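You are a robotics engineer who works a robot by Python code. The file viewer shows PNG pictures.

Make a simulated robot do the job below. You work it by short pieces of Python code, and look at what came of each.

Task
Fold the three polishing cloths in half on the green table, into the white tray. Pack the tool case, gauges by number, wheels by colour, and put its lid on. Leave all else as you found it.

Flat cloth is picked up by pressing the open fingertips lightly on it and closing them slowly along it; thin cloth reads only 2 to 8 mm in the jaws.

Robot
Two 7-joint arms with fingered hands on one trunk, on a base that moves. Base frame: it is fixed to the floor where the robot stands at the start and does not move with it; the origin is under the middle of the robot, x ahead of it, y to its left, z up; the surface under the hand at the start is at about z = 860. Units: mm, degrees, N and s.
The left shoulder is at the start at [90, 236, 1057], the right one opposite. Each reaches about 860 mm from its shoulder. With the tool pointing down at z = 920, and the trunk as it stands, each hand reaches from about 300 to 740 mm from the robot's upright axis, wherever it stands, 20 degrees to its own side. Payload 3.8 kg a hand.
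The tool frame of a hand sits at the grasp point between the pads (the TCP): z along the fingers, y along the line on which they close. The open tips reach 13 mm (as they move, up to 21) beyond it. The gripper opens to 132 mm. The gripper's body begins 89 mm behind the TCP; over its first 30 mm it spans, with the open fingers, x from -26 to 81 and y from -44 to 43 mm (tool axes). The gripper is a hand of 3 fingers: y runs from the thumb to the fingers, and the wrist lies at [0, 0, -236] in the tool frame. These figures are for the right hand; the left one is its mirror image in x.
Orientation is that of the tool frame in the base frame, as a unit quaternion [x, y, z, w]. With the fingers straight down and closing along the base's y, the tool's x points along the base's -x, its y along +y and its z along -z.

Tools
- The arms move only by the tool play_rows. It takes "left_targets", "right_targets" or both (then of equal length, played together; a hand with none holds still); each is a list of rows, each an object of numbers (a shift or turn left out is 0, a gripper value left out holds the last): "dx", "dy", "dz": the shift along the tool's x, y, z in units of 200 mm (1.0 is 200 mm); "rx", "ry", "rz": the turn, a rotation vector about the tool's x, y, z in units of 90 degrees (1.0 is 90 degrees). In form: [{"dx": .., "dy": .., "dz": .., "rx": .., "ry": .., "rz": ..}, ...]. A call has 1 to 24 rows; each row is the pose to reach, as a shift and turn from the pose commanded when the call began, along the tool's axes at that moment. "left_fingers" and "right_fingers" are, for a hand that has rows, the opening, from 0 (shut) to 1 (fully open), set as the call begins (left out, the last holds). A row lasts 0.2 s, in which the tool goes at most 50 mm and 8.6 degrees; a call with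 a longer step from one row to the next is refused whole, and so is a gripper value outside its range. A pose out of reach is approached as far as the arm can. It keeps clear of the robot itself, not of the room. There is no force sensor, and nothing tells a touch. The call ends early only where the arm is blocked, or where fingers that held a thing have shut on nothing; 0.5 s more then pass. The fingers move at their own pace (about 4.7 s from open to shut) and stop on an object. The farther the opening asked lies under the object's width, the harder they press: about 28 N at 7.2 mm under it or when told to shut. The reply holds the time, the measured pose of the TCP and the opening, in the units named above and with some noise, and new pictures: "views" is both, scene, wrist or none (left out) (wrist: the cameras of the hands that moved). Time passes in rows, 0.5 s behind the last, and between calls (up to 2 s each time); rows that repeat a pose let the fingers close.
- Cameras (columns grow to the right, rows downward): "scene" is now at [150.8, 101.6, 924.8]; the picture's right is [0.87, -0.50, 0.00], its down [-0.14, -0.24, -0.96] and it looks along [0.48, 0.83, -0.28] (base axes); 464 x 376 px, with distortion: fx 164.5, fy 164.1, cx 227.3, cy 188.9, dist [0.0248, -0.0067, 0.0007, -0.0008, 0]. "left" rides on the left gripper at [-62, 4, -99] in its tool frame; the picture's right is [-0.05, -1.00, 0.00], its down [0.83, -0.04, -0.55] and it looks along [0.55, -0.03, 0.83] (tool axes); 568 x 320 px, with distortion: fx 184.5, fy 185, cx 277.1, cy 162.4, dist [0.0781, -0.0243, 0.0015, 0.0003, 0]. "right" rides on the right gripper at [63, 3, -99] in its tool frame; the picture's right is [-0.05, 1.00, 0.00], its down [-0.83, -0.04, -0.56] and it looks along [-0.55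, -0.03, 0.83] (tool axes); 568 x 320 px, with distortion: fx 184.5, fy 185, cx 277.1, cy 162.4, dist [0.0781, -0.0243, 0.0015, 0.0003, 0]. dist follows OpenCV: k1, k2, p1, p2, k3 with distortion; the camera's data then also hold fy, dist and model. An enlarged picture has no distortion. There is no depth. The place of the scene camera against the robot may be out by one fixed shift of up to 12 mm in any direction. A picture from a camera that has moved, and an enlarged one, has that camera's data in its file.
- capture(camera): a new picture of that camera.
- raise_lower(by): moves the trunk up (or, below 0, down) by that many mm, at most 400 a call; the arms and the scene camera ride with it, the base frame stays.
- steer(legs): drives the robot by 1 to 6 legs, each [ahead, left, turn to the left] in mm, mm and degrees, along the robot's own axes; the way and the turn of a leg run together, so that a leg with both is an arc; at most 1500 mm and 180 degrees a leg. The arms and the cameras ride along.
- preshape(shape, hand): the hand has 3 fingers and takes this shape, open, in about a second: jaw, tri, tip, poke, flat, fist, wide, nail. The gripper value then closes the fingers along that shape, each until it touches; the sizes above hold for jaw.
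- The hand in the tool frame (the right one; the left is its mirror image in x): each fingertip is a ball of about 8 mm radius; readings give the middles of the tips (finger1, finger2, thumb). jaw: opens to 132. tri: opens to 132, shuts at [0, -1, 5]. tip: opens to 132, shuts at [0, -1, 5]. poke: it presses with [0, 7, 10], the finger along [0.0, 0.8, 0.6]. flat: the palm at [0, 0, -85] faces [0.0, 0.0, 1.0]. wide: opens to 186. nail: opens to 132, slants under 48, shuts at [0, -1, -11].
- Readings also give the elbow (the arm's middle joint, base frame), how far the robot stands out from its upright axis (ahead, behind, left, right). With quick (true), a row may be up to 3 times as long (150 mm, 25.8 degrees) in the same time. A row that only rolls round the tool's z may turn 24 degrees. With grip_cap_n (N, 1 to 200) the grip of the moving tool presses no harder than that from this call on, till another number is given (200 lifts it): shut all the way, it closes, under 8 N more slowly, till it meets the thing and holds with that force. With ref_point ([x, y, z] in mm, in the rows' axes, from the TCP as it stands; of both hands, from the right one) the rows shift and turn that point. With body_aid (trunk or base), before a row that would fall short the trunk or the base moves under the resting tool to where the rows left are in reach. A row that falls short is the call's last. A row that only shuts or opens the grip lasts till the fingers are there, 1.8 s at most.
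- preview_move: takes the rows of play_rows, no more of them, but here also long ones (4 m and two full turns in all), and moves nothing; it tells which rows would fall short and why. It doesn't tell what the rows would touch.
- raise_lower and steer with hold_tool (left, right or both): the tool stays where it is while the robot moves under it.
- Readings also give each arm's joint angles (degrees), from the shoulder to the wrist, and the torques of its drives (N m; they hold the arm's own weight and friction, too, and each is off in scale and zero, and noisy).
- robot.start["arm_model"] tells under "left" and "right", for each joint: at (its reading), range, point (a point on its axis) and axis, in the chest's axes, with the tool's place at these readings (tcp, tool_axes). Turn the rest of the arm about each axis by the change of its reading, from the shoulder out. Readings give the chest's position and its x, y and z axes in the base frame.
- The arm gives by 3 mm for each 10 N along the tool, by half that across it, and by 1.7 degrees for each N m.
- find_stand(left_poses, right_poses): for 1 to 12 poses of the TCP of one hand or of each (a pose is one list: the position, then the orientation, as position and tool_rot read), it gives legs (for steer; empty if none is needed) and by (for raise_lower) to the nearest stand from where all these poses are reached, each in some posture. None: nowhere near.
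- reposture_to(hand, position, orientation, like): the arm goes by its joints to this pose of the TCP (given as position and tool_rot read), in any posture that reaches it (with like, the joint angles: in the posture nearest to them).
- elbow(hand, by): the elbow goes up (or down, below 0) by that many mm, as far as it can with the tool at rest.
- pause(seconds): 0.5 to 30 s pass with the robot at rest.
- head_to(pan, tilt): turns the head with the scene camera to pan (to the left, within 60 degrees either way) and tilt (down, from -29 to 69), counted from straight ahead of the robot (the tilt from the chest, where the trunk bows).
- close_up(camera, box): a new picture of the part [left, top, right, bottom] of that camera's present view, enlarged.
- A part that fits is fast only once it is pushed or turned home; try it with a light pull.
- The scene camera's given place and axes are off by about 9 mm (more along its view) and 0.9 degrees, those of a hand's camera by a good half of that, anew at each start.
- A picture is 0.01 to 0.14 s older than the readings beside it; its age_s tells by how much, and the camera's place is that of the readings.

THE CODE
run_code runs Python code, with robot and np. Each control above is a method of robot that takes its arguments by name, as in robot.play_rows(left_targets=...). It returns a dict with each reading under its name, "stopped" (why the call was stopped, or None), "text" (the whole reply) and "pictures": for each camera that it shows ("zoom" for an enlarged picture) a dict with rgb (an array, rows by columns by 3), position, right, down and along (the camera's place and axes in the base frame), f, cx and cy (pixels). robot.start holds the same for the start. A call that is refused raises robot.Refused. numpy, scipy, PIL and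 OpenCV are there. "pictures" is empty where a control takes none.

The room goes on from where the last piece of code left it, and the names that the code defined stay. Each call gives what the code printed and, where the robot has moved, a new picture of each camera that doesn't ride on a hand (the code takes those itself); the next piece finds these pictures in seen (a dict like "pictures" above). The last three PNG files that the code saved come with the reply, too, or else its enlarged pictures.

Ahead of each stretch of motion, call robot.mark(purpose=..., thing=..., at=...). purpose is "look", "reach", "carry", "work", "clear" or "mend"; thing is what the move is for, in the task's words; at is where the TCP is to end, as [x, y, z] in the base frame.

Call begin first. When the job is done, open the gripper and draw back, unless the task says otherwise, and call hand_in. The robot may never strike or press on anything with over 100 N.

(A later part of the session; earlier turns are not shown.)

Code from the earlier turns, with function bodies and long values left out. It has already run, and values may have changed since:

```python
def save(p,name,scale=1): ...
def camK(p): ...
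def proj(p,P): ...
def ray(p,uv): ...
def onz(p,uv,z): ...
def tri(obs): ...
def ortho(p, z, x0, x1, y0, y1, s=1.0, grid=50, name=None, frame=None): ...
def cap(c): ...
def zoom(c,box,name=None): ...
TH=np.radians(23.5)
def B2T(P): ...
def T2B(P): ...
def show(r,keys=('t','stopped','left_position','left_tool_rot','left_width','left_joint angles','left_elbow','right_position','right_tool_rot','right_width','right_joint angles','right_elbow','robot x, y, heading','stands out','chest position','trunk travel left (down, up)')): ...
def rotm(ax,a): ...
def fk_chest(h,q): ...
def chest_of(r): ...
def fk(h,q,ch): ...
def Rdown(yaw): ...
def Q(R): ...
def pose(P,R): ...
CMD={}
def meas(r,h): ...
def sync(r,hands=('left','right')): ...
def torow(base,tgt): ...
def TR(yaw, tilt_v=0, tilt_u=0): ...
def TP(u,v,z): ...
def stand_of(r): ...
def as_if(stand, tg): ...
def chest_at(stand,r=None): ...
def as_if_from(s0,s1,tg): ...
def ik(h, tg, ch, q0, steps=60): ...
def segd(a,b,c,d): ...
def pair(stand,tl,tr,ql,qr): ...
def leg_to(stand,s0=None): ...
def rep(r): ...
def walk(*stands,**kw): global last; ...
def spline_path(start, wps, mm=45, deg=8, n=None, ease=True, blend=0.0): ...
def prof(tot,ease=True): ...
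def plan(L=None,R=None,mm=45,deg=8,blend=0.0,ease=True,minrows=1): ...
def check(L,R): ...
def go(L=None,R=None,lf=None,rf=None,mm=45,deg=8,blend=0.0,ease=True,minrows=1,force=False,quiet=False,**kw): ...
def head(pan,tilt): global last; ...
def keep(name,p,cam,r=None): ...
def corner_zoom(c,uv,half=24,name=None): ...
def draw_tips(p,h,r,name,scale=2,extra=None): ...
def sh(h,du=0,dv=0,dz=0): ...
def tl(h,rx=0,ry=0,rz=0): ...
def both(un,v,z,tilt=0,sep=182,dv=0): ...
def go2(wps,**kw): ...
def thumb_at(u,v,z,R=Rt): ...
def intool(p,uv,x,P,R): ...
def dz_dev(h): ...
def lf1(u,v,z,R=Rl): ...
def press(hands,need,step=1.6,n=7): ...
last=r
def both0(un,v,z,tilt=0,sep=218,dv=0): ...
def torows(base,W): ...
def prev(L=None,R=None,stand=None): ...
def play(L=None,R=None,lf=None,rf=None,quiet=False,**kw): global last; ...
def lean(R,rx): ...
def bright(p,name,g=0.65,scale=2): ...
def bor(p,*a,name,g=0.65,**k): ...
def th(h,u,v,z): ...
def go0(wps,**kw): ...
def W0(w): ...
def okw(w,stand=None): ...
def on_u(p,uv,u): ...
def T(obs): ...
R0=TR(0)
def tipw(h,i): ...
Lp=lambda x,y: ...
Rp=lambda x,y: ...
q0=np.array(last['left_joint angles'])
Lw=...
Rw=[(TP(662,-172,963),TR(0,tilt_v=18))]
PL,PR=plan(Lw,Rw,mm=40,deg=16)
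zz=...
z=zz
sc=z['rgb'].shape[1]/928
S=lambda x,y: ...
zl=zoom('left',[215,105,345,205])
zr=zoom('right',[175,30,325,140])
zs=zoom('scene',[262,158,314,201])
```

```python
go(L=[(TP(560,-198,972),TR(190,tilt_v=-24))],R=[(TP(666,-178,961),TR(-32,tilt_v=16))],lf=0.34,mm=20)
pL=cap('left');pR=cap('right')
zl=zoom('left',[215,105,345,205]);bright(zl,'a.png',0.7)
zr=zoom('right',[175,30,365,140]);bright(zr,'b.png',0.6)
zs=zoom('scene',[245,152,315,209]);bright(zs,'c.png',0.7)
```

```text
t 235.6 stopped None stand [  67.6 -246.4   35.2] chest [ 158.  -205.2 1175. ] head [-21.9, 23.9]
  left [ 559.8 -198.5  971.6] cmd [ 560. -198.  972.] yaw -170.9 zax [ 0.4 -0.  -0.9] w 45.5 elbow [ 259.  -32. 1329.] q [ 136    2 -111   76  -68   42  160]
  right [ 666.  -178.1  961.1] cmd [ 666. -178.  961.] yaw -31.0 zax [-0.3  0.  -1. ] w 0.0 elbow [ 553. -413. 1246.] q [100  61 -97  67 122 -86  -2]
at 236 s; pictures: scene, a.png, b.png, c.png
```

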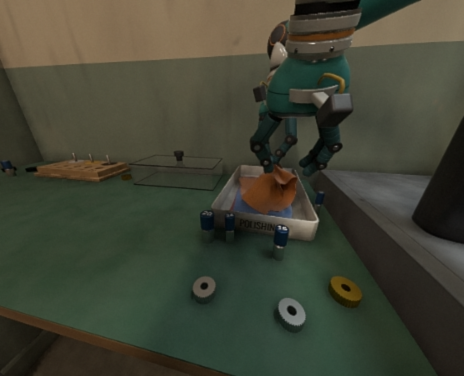

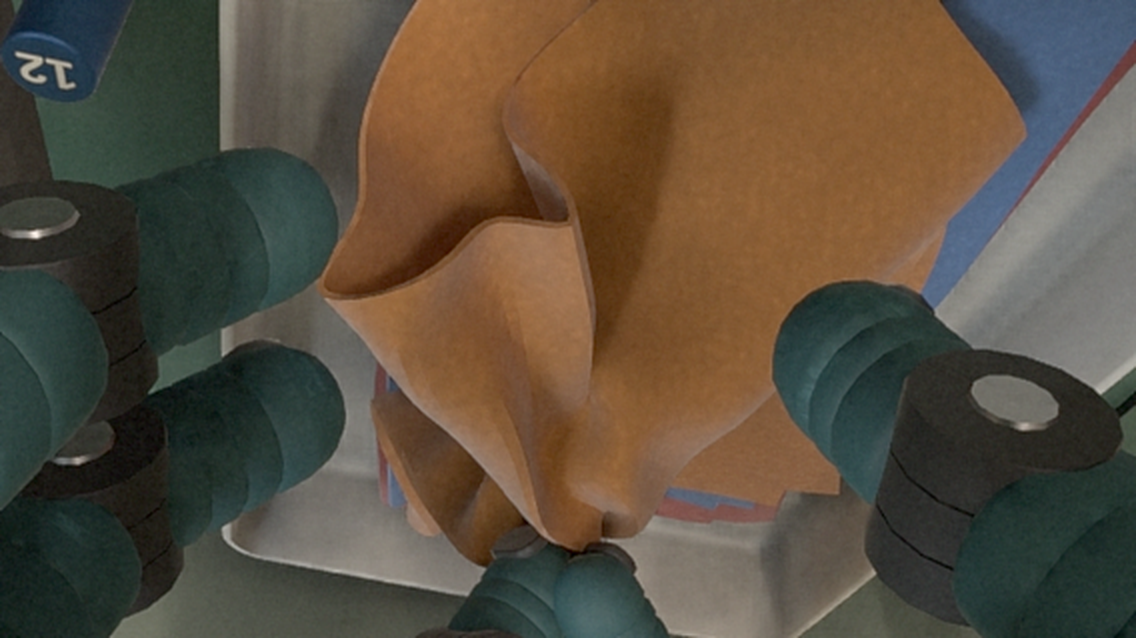

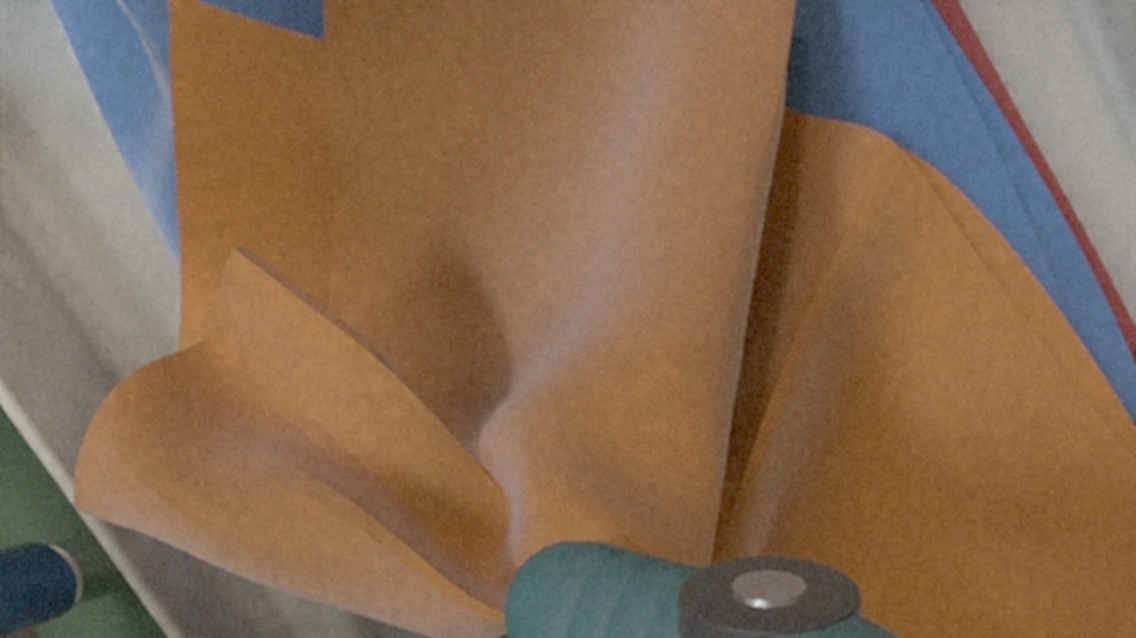

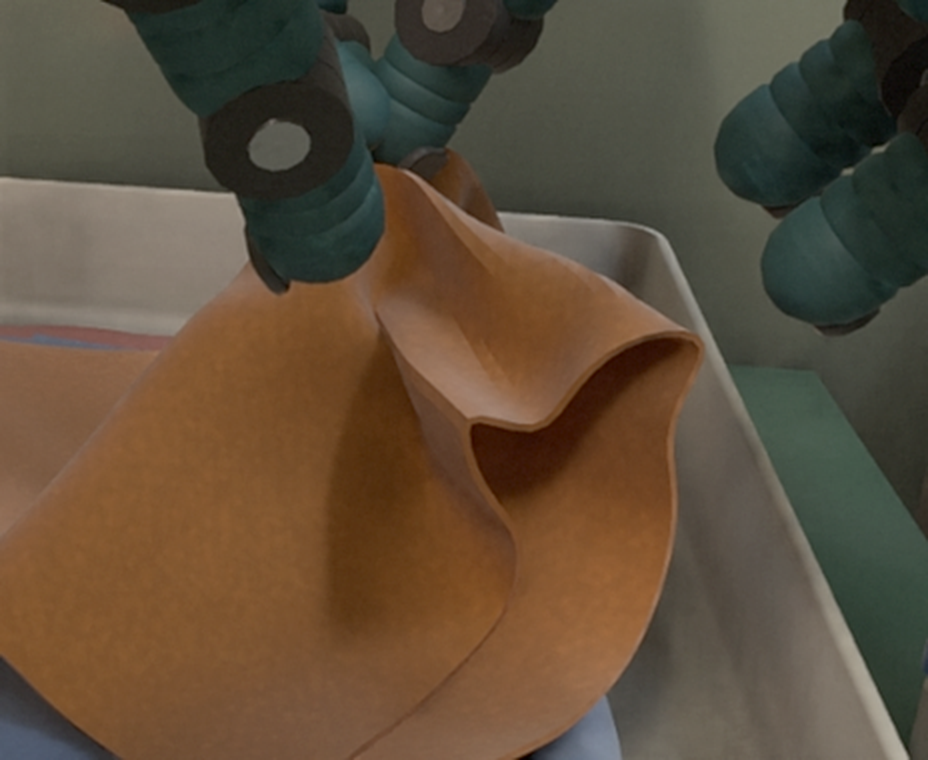

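```python
ZL=lambda x,y:(zl,(x*zl['rgb'].shape[1]/1136-.25,y*zl['rgb'].shape[1]/1136-.25))
ZR=lambda x,y:(zr,(x*zr['rgb'].shape[1]/1136-.25,y*zr['rgb'].shape[1]/1136-.25))
ZS=lambda x,y,dx=22:(zs,((x+dx)*zs['rgb'].shape[1]/928-.25,y*zs['rgb'].shape[1]/928-.25))
print(zl['rgb'].shape,zr['rgb'].shape,zs['rgb'].shape)
print('tip',T([ZL(325,292),ZR(77,497)]),T([ZL(325,292),ZS(701,343)]))
print('cusp',T([ZL(570,222),ZR(238,247)]),T([ZL(570,222),ZS(470,421)]))
print('valley',T([ZL(497,219),ZS(545,427)]),'bend',T([ZL(505,115),ZS(516,555)]))
bright(pL,'a.png',0.7);bright(pR,'b.png',0.7)
```

```text
(319, 568, 3) (319, 568, 3) (380, 464, 3)
tip (array([ 608.4, -224.6,  940.2]), [0.3, 0.3]) (array([ 607.9, -225.8,  939.6]), [1.5, 1.5])
cusp (array([ 595.2, -192.1,  929. ]), [0.2, 0.2]) (array([ 593.6, -193.1,  929.4]), [1.1, 1.1])
valley (array([ 597.1, -203.8,  928.4]), [1.8, 1.8]) bend (array([ 602.2, -204. ,  903.9]), [0.9, 0.9])
at 236 s; pictures: a.png, b.png
```

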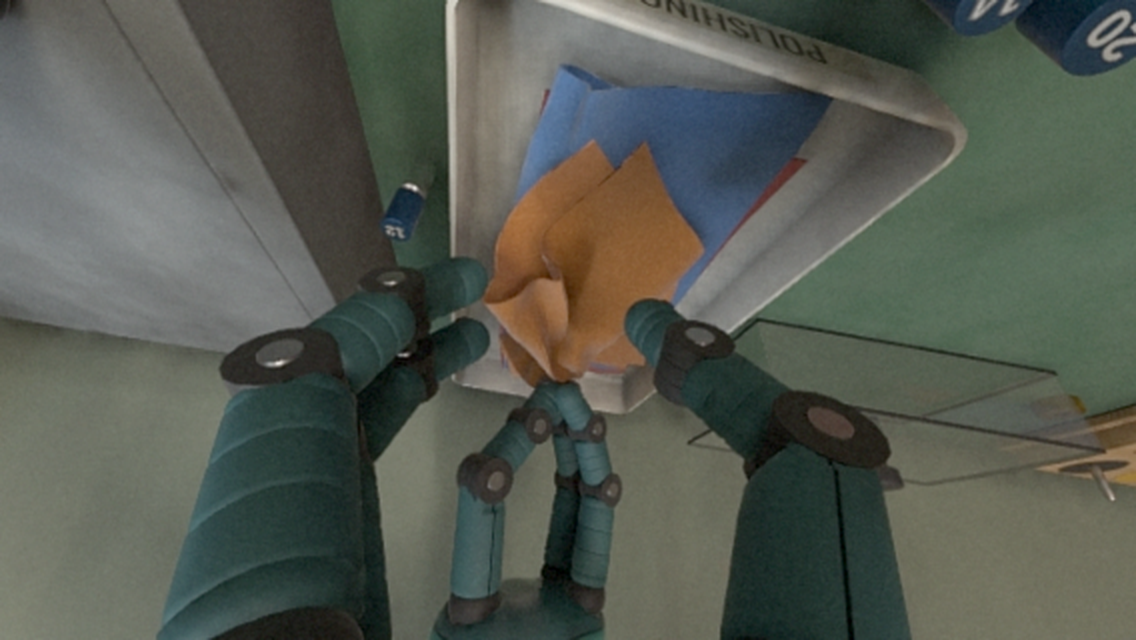

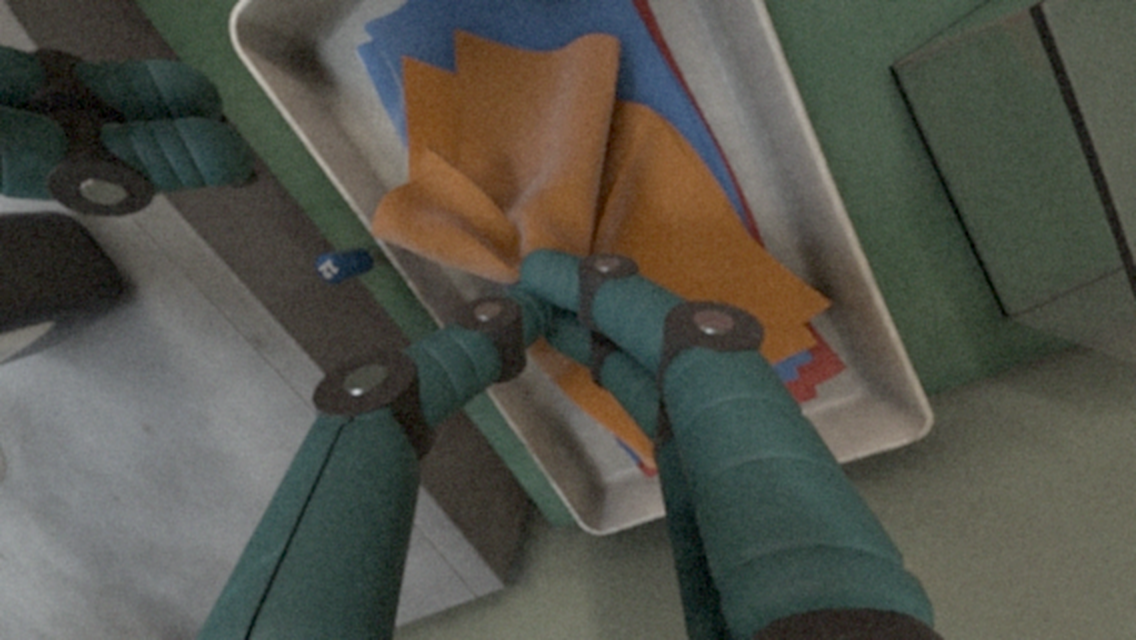

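```python
RLp=TR(199,tilt_v=-31,tilt_u=-13)
Rt=rotm([0,0,1],-TH)@RLp;print(Rt.round(2))
mid=TP(614,-202,929.5);Ptcp=mid-4*RLp[:,2]
Ppre=Ptcp-28*RLp[:,2]
r=prev([(Ppre,RLp),(Ptcp,RLp)]);print([x[:260] for x in r['text'].split('\n') if 'fingertips' not in x])
pair(stand_of(last),(Ptcp,RLp),CMD['right'],np.array(last['left_joint angles']),np.array(last['right_joint angles']))
def hand_pts(h,P,R):
    s=1 if h=='right' else -1;pts=[]
    for z_ in np.linspace(-85,-125,5):
        for x in (-26,0,30,60,83):
            for y in ((-44,0,44) if x<50 else (-20,0,20)): pts.append([s*x,y,z_])
    for z_ in np.linspace(-125,-236,8):
        for a in np.linspace(0,2*np.pi,12,endpoint=False): pts.append([47*np.cos(a),47*np.sin(a),z_])
    return P+np.array(pts)@R.T
def hand_gap(l,r):
    A=hand_pts('left',*l);B=hand_pts('right',*r);return np.sqrt(((A[:,None]-B[None])**2).sum(2)).min()
print('gap now',hand_gap(CMD['left'],CMD['right']),'then',hand_gap((Ptcp,RLp),CMD['right']))
```

```text
[[ 0.8  0.3  0.5]
 [ 0.4 -0.9 -0.2]
 [ 0.4  0.4 -0.8]]
['every row is in reach']
  left err 0 [ 126.    1. -115.   69.  -71.   26.  169.] elbow [ 275.  -11. 1279.]
  right err 0 [100.  61. -97.  66. 122. -86.  -2.] elbow [ 554. -412. 1245.]
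  min arm-arm 65
gap now 70.21172643369495 then 28.090992682932217
at 236 s; pictures: scene
```

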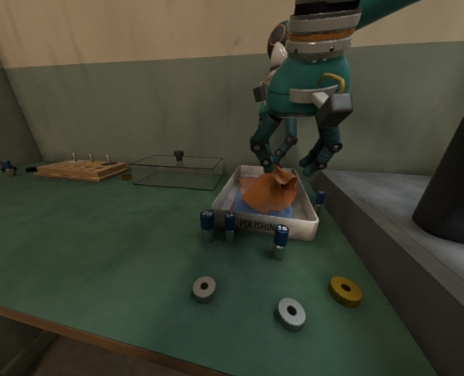

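```python
go(L=[(Ppre,RLp),(Ptcp,RLp)],mm=14,blend=0.4)
pL=cap('left');pR=cap('right')
zl=zoom('left',[215,105,345,205]);bright(zl,'a.png',0.7)
bright(pR,'b.png',0.6)
zs=zoom('scene',[245,152,315,209]);bright(zs,'c.png',0.7)
```

```text
t 237.4 stopped None stand [  67.6 -246.4   35.2] chest [ 158.  -205.1 1175. ] head [-21.9, 23.9]
  left [ 611.6 -201.8  932.5] cmd [ 611.9 -201.2  932.8] yaw -162.6 zax [ 0.5 -0.2 -0.8] w 45.5 elbow [ 275.  -10. 1278.] q [ 126    1 -114   68  -71   26  169]
  right [ 666.  -178.1  961.1] cmd [ 666. -178.  961.] yaw -30.9 zax [-0.3  0.  -1. ] w 0.0 elbow [ 553. -413. 1246.] q [100  61 -97  67 122 -86  -2]
at 237 s; pictures: scene, a.png, b.png, c.png
```

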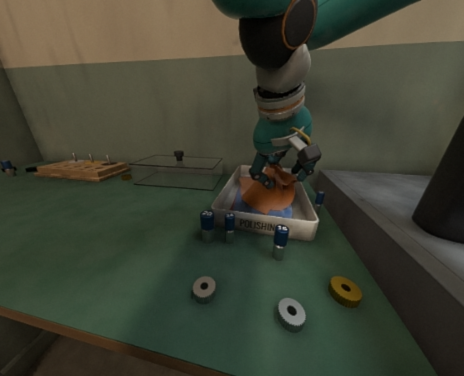

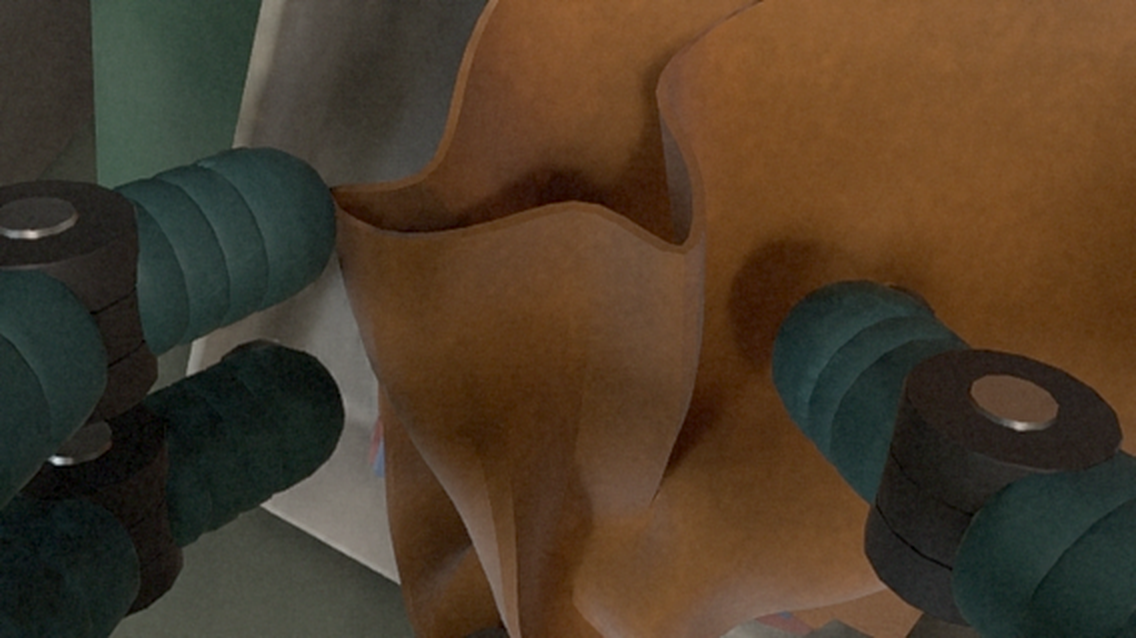

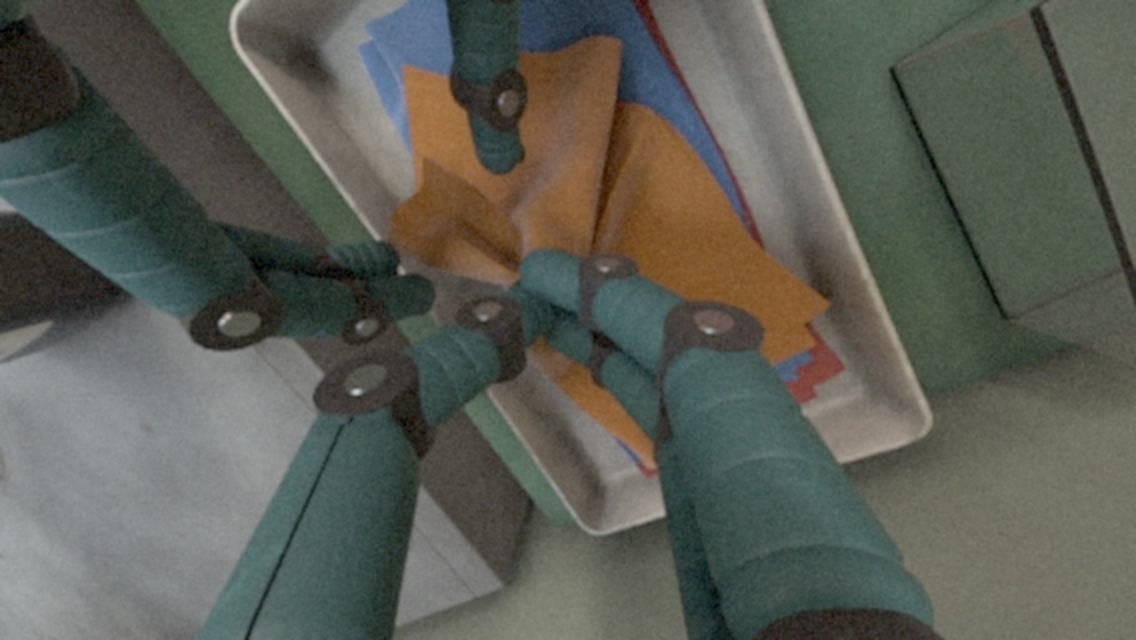

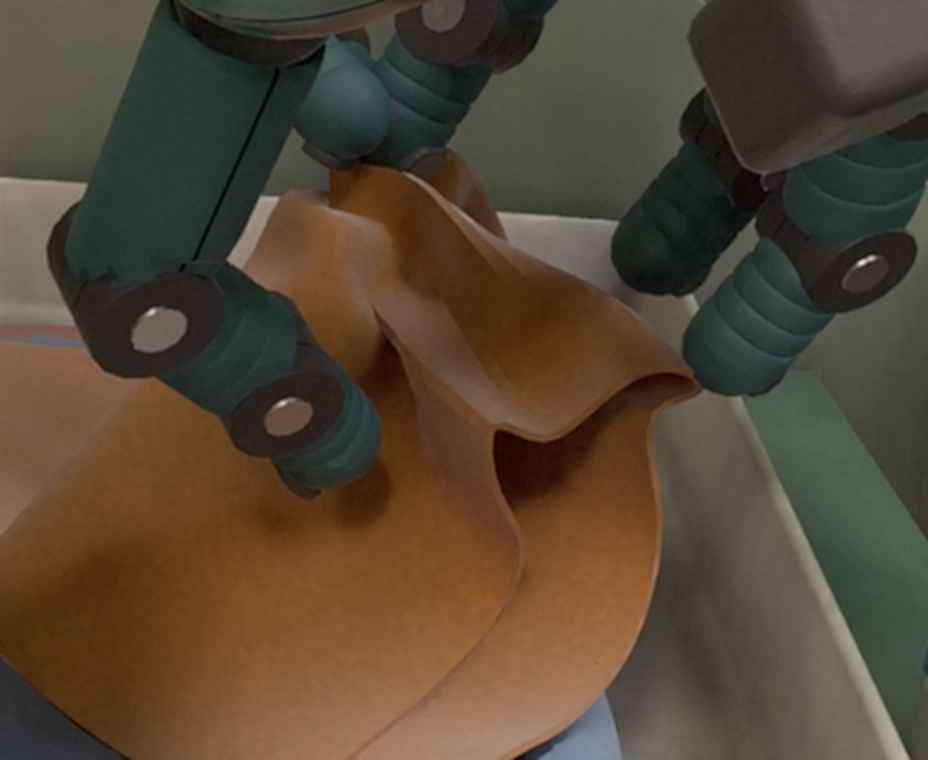

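```python
R2=TR(197,tilt_v=-31,tilt_u=-5)
P1=Ptcp+5*RLp[:,1];P2=Ptcp+5*RLp[:,1]+5*RLp[:,2]
go(L=[(P1,RLp),(P2,R2)],mm=5,deg=5,ease=False,quiet=True)
zs=zoom('scene',[245,152,315,209]);bright(zs,'a.png',0.7)
zl=zoom('left',[215,105,345,205]);bright(zl,'b.png',0.7);rep(last)
```

```text
t 238.3 stopped None stand [  67.5 -246.5   35.2] chest [ 158.  -205.4 1175. ] head [-21.9, 23.9]
  left [ 614.9 -207.1  930.3] cmd [ 615.9 -206.6  930.5] yaw -165.3 zax [ 0.5 -0.1 -0.9] w 45.5 elbow [ 275.  -44. 1278.] q [ 128   -4 -116   64  -72   32  168]
  right [ 665.9 -178.3  961.1] cmd [ 666. -178.  961.] yaw -30.9 zax [-0.3  0.  -1. ] w 0.0 elbow [ 553. -413. 1245.] q [100  61 -97  67 122 -86  -2]
at 238 s; pictures: scene, a.png, b.png
```

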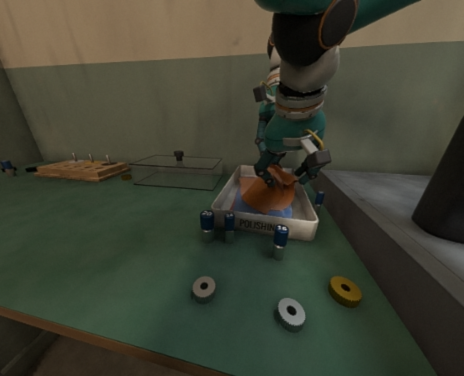

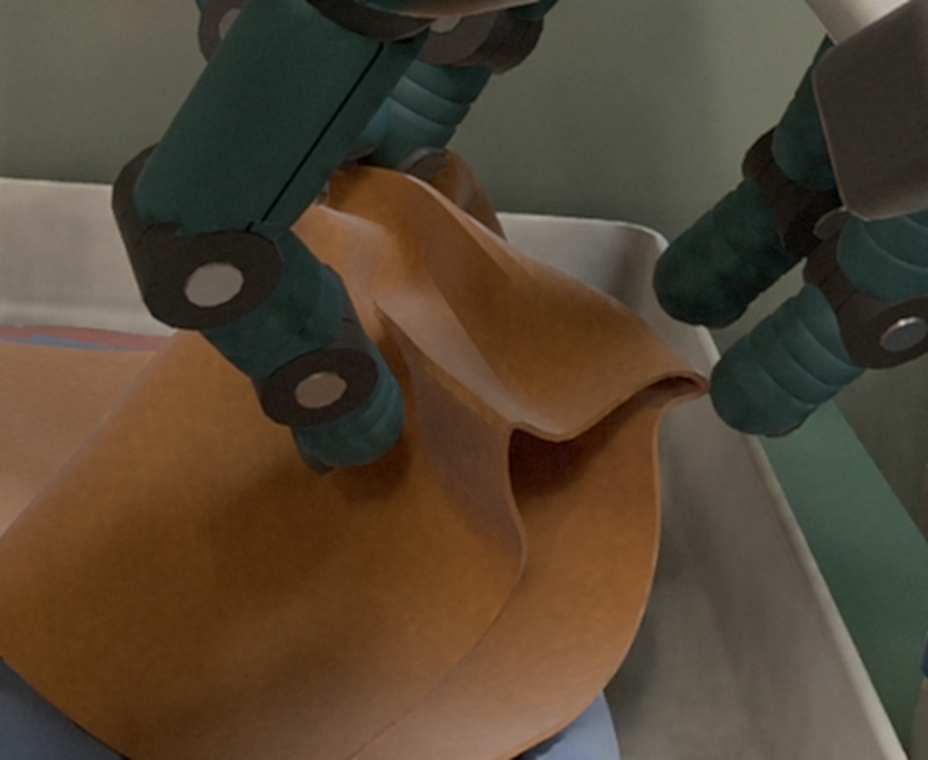

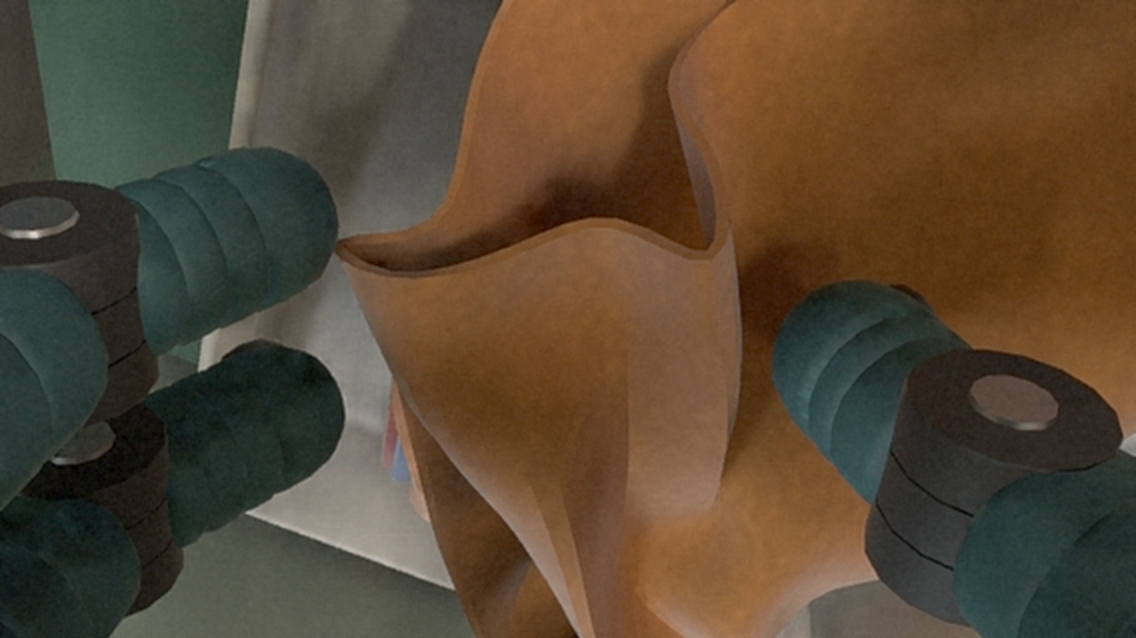

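```python
P3=P2+4*R2[:,0]+2*R2[:,2]
play(L=[(P2+(P3-P2)*s,R2) for s in (0.4,0.8,1,1,1,1,1,1)],lf=0.0,grip_cap_n=10)
print(last['left_fingertips'])
zs=zoom('scene',[245,152,315,209]);bright(zs,'a.png',0.7)
zl=zoom('left',[215,105,345,205]);bright(zl,'b.png',0.7);pR=cap('right');bright(pR,'c.png',0.6)
```

```text
t 240.4 stopped None stand [  67.5 -246.5   35.2] chest [ 158.  -205.1 1175. ] head [-21.9, 23.9]
  left [ 619.9 -206.2  930.9] cmd [ 620.2 -205.4  930.7] yaw -165.3 zax [ 0.5 -0.1 -0.9] w 0.0 elbow [ 277.  -43. 1274.] q [ 128   -4 -116   63  -72   32  167]
  right [ 665.9 -178.1  961. ] cmd [ 666. -178.  961.] yaw -30.9 zax [-0.3  0.  -1. ] w 0.0 elbow [ 553. -413. 1245.] q [100  61 -97  67 122 -86  -2]
[[-11.4, 7.8, 8.3], [11.6, 8.8, 6.3], [0.3, -8.3, 6.2]]
at 240 s; pictures: scene, a.png, b.png, c.png
```

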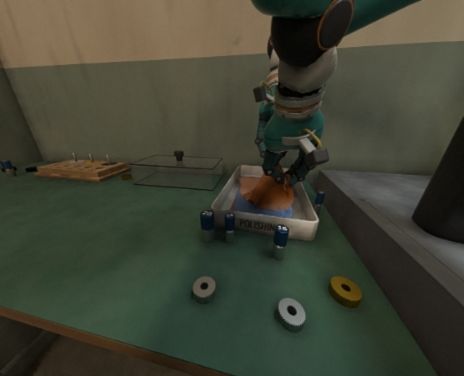

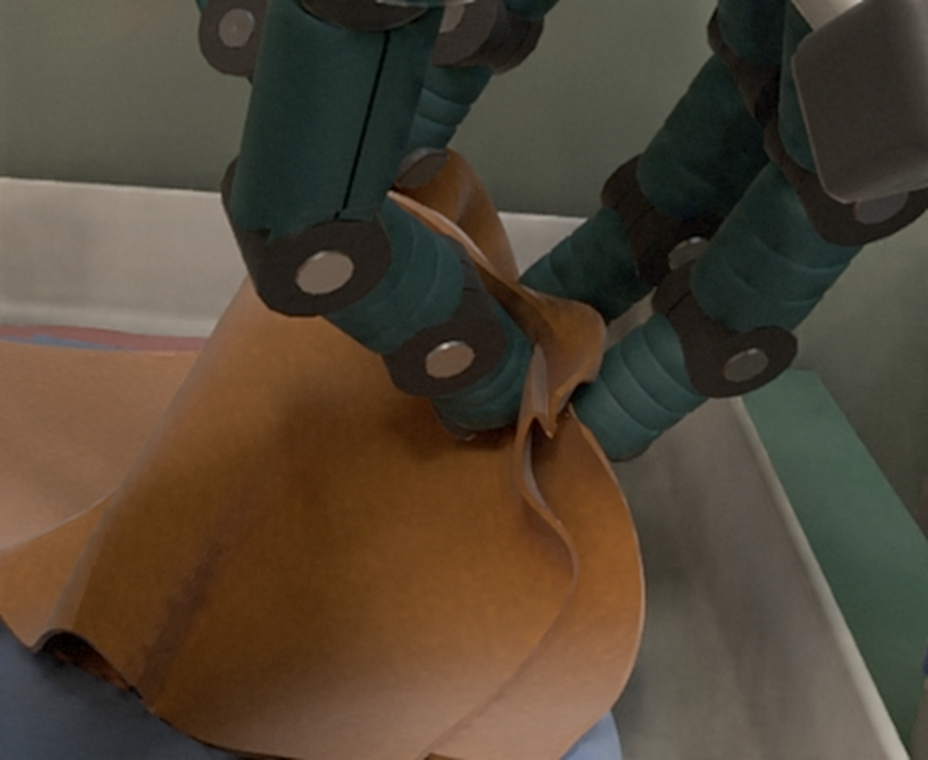

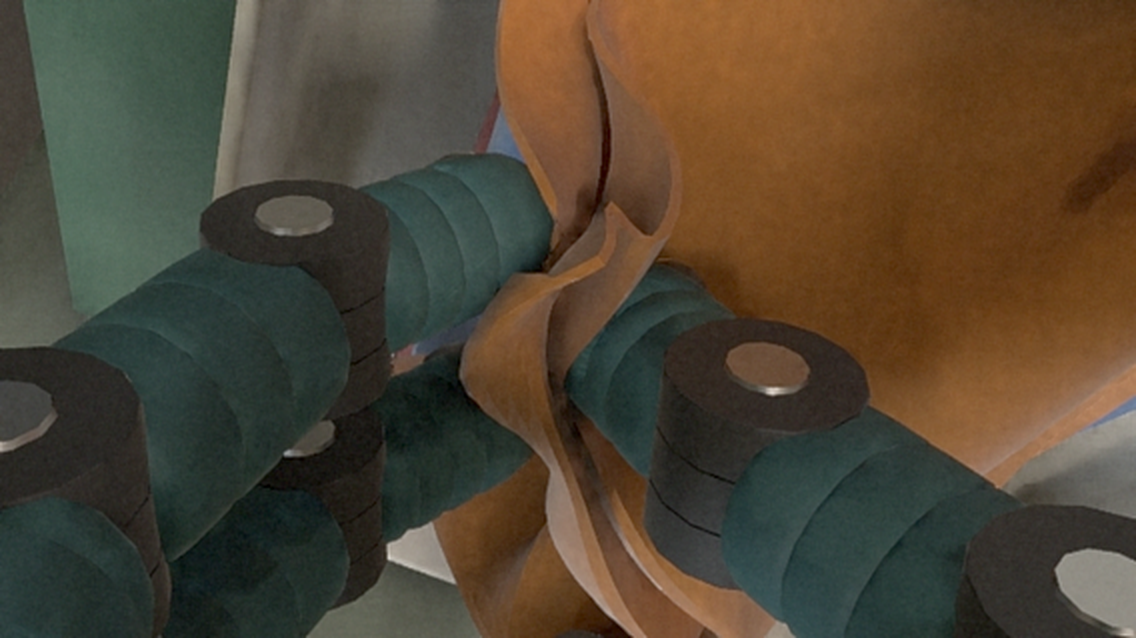

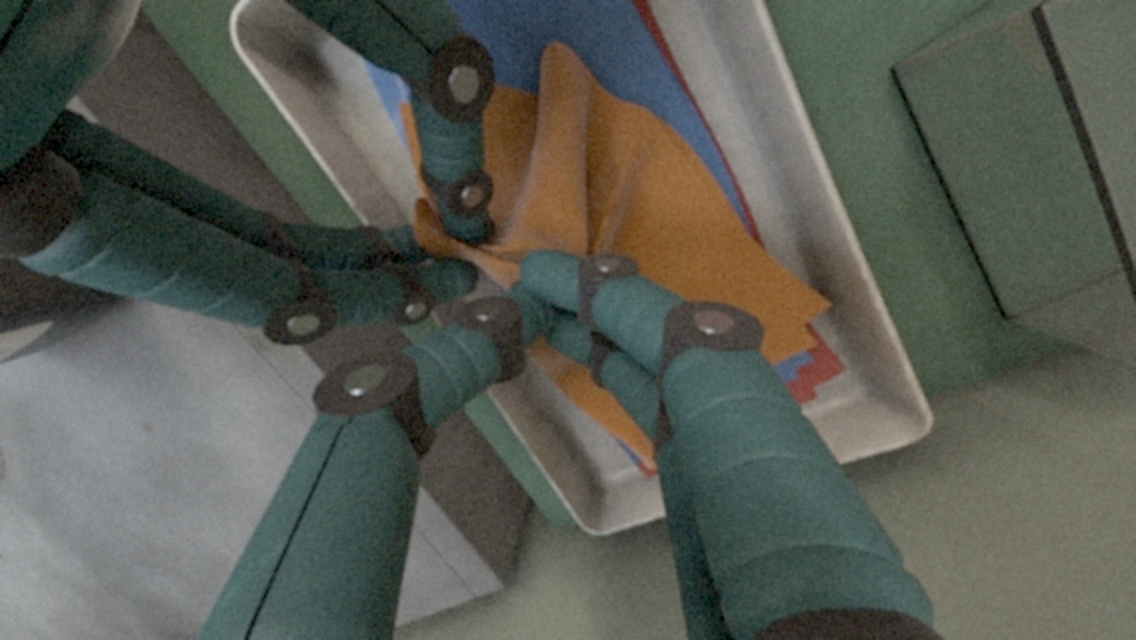

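```python
robot.mark(purpose='mend',thing='orange polishing cloth (take the far end of the fold)',at=[float(x) for x in TP(765,-198,898)])
Rn=CMD['right']
play(R=[(Rn[0]+TP(0,0,dz),Rn[1]) for dz in (0,1,4,10)],rf=0.22,quiet=True)
RL2=TR(180,tilt_v=-25)
go(L=[(TP(590,-198,938),TR(190,tilt_v=-28)),(TP(538,-186,940),RL2)],R=[(TP(690,-183,975),TR(-20,tilt_v=12)),(TP(750,-196,950),R0)],mm=20,blend=0.6)
pL=cap('left');pR=cap('right')
bright(pL,'a.png',0.7);bright(pR,'b.png',0.6)
zz=zoom('scene',[215,140,335,237]);bright(zz,'c.png',0.7)
```

```text
t 244.2 stopped None stand [  67.6 -246.4   35.2] chest [ 158.6 -204.5 1173.8] head [-21.9, 23.9]
  left [ 537.5 -186.1  939.7] cmd [ 538. -186.  940.] yaw -179.9 zax [ 0.4  0.  -0.9] w 0.0 elbow [ 257.  -31. 1334.] q [ 137    3 -116   84  -75   35  160]
  right [ 749.9 -196.6  949.6] cmd [ 750. -196.  950.] yaw -0.1 zax [ 0.  0. -1.] w 30.0 elbow [ 555. -417. 1243.] q [100  62 -98  63 110 -77 -36]
at 244 s; pictures: scene, a.png, b.png, c.png
```

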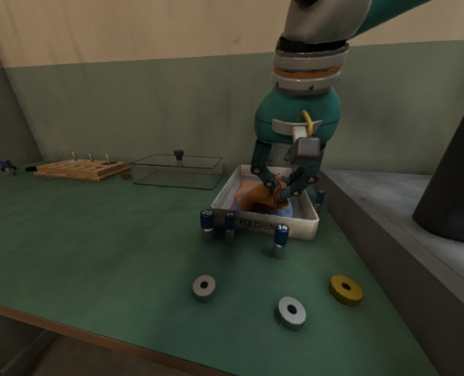

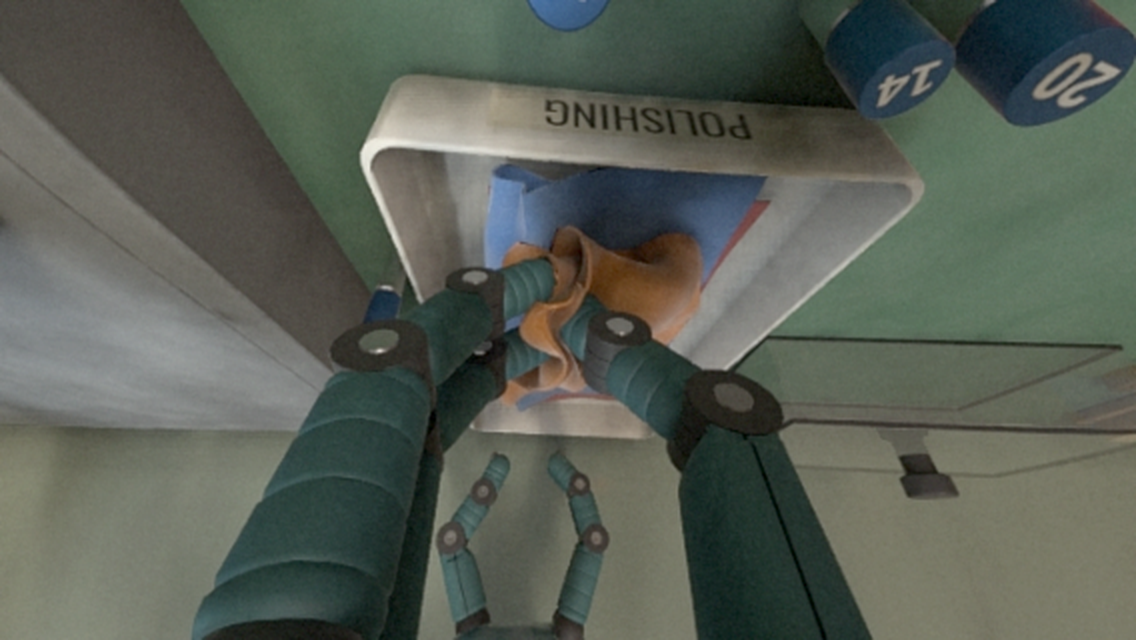

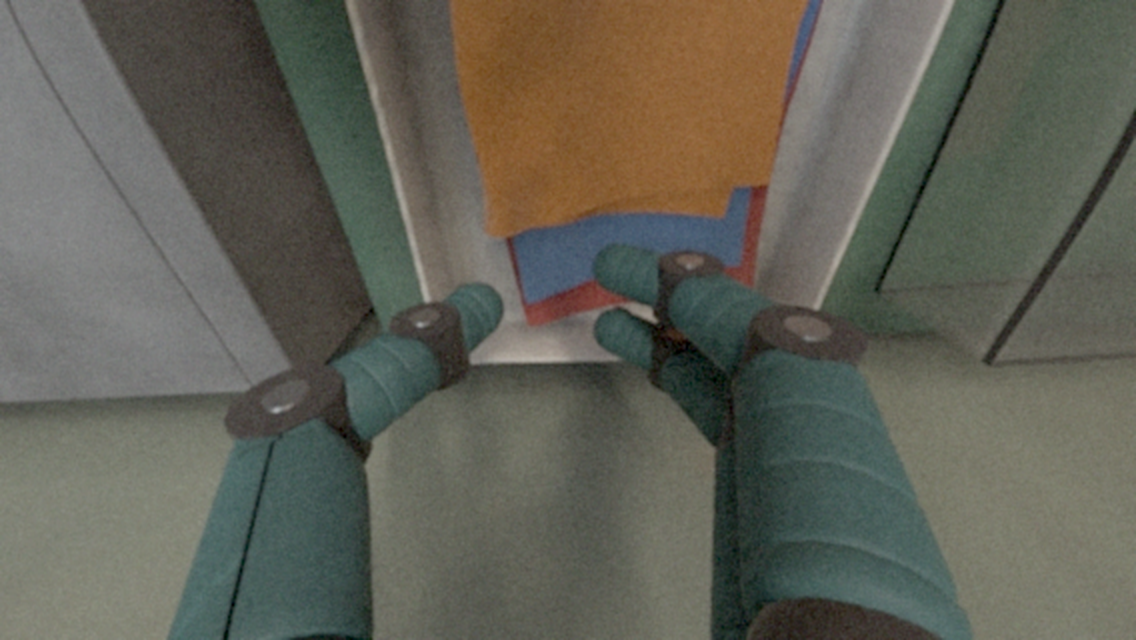

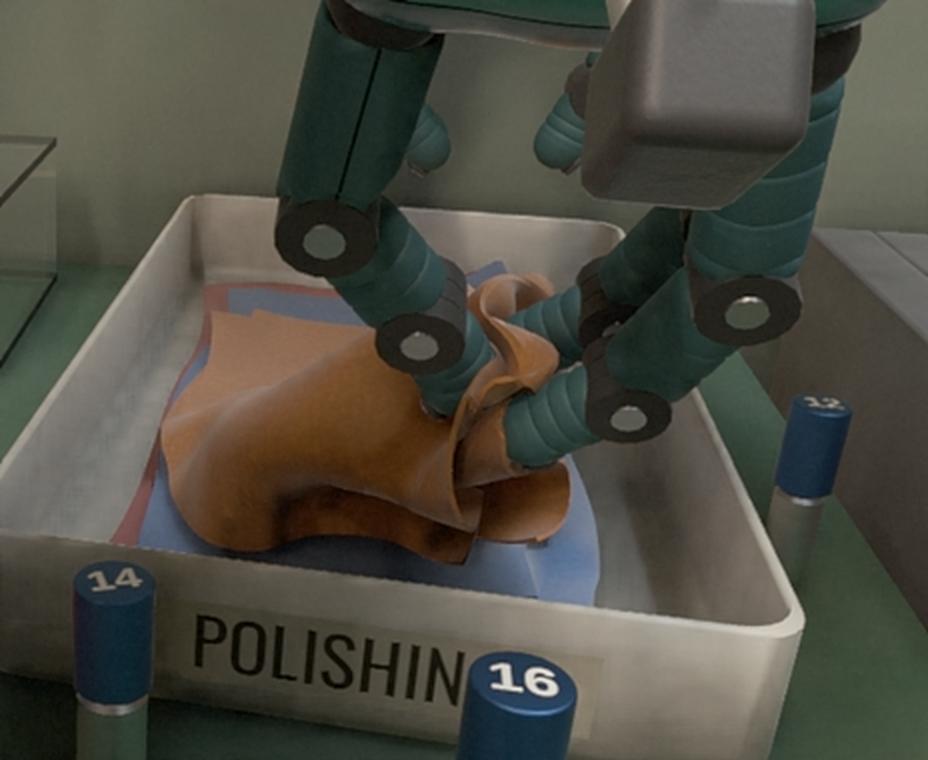

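```python
zr=zoom('right',[210,30,410,150]);bright(zr,'a.png',0.6)
bor(pR,880,660,820,-260,-70,4,25,name='b.png',g=0.6)
zl=zoom('left',[220,100,370,220]);bright(zl,'c.png',0.7)
```

```text
at 244 s; pictures: a.png, b.png, c.png
```

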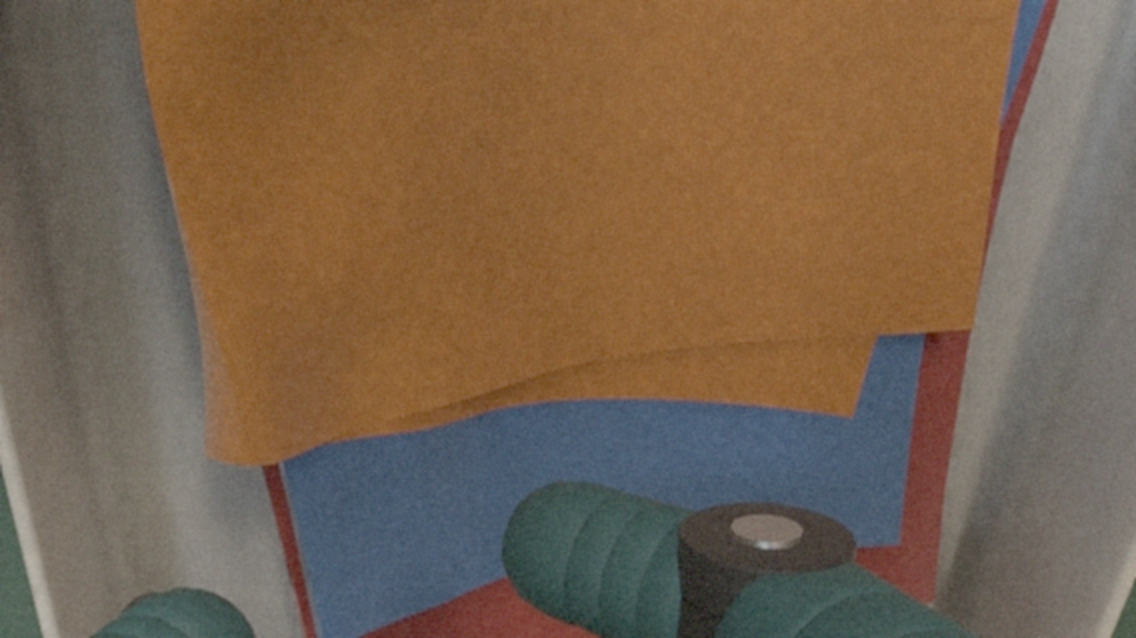

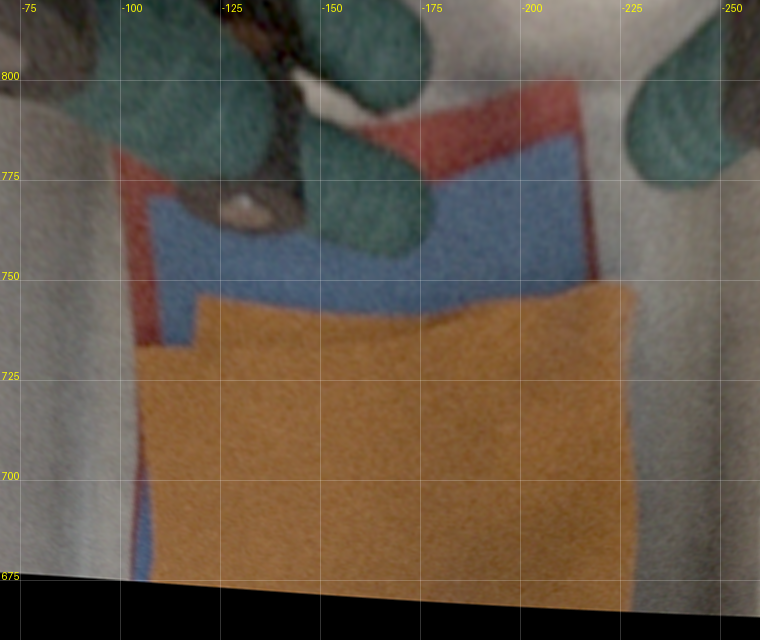

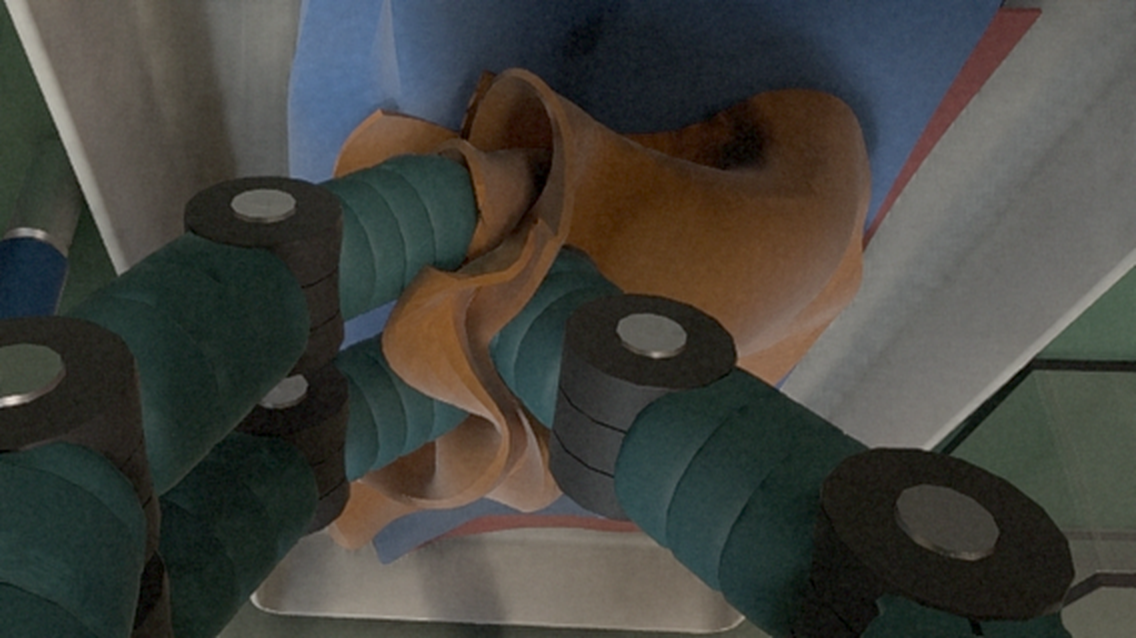

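```python
go(L=[(TP(545,-182,985),TR(180,tilt_v=-14)),(TP(560,-178,1035),TR(180,tilt_v=0))],mm=25,blend=0.5)
pL=cap('left');pR=cap('right')
bright(pL,'a.png',0.7);bright(pR,'b.png',0.6)
zz=zoom('scene',[205,110,345,223]);bright(zz,'c.png',0.7)
```

```text
t 245.9 stopped None stand [  67.6 -246.4   35.2] chest [ 158.4 -204.4 1173.9] head [-21.9, 23.9]
  left [ 558.8 -177.8 1035.2] cmd [ 560. -178. 1035.] yaw -180.0 zax [ 0. -0. -1.] w 0.0 elbow [ 278.  -76. 1264.] q [128 -10 -99  27 -50  88 114]
  right [ 749.6 -196.3  949.9] cmd [ 750. -196.  950.] yaw -0.2 zax [ 0.  0. -1.] w 30.0 elbow [ 555. -417. 1243.] q [100  62 -98  63 110 -77 -36]
at 247 s; pictures: scene, a.png, b.png, c.png
```

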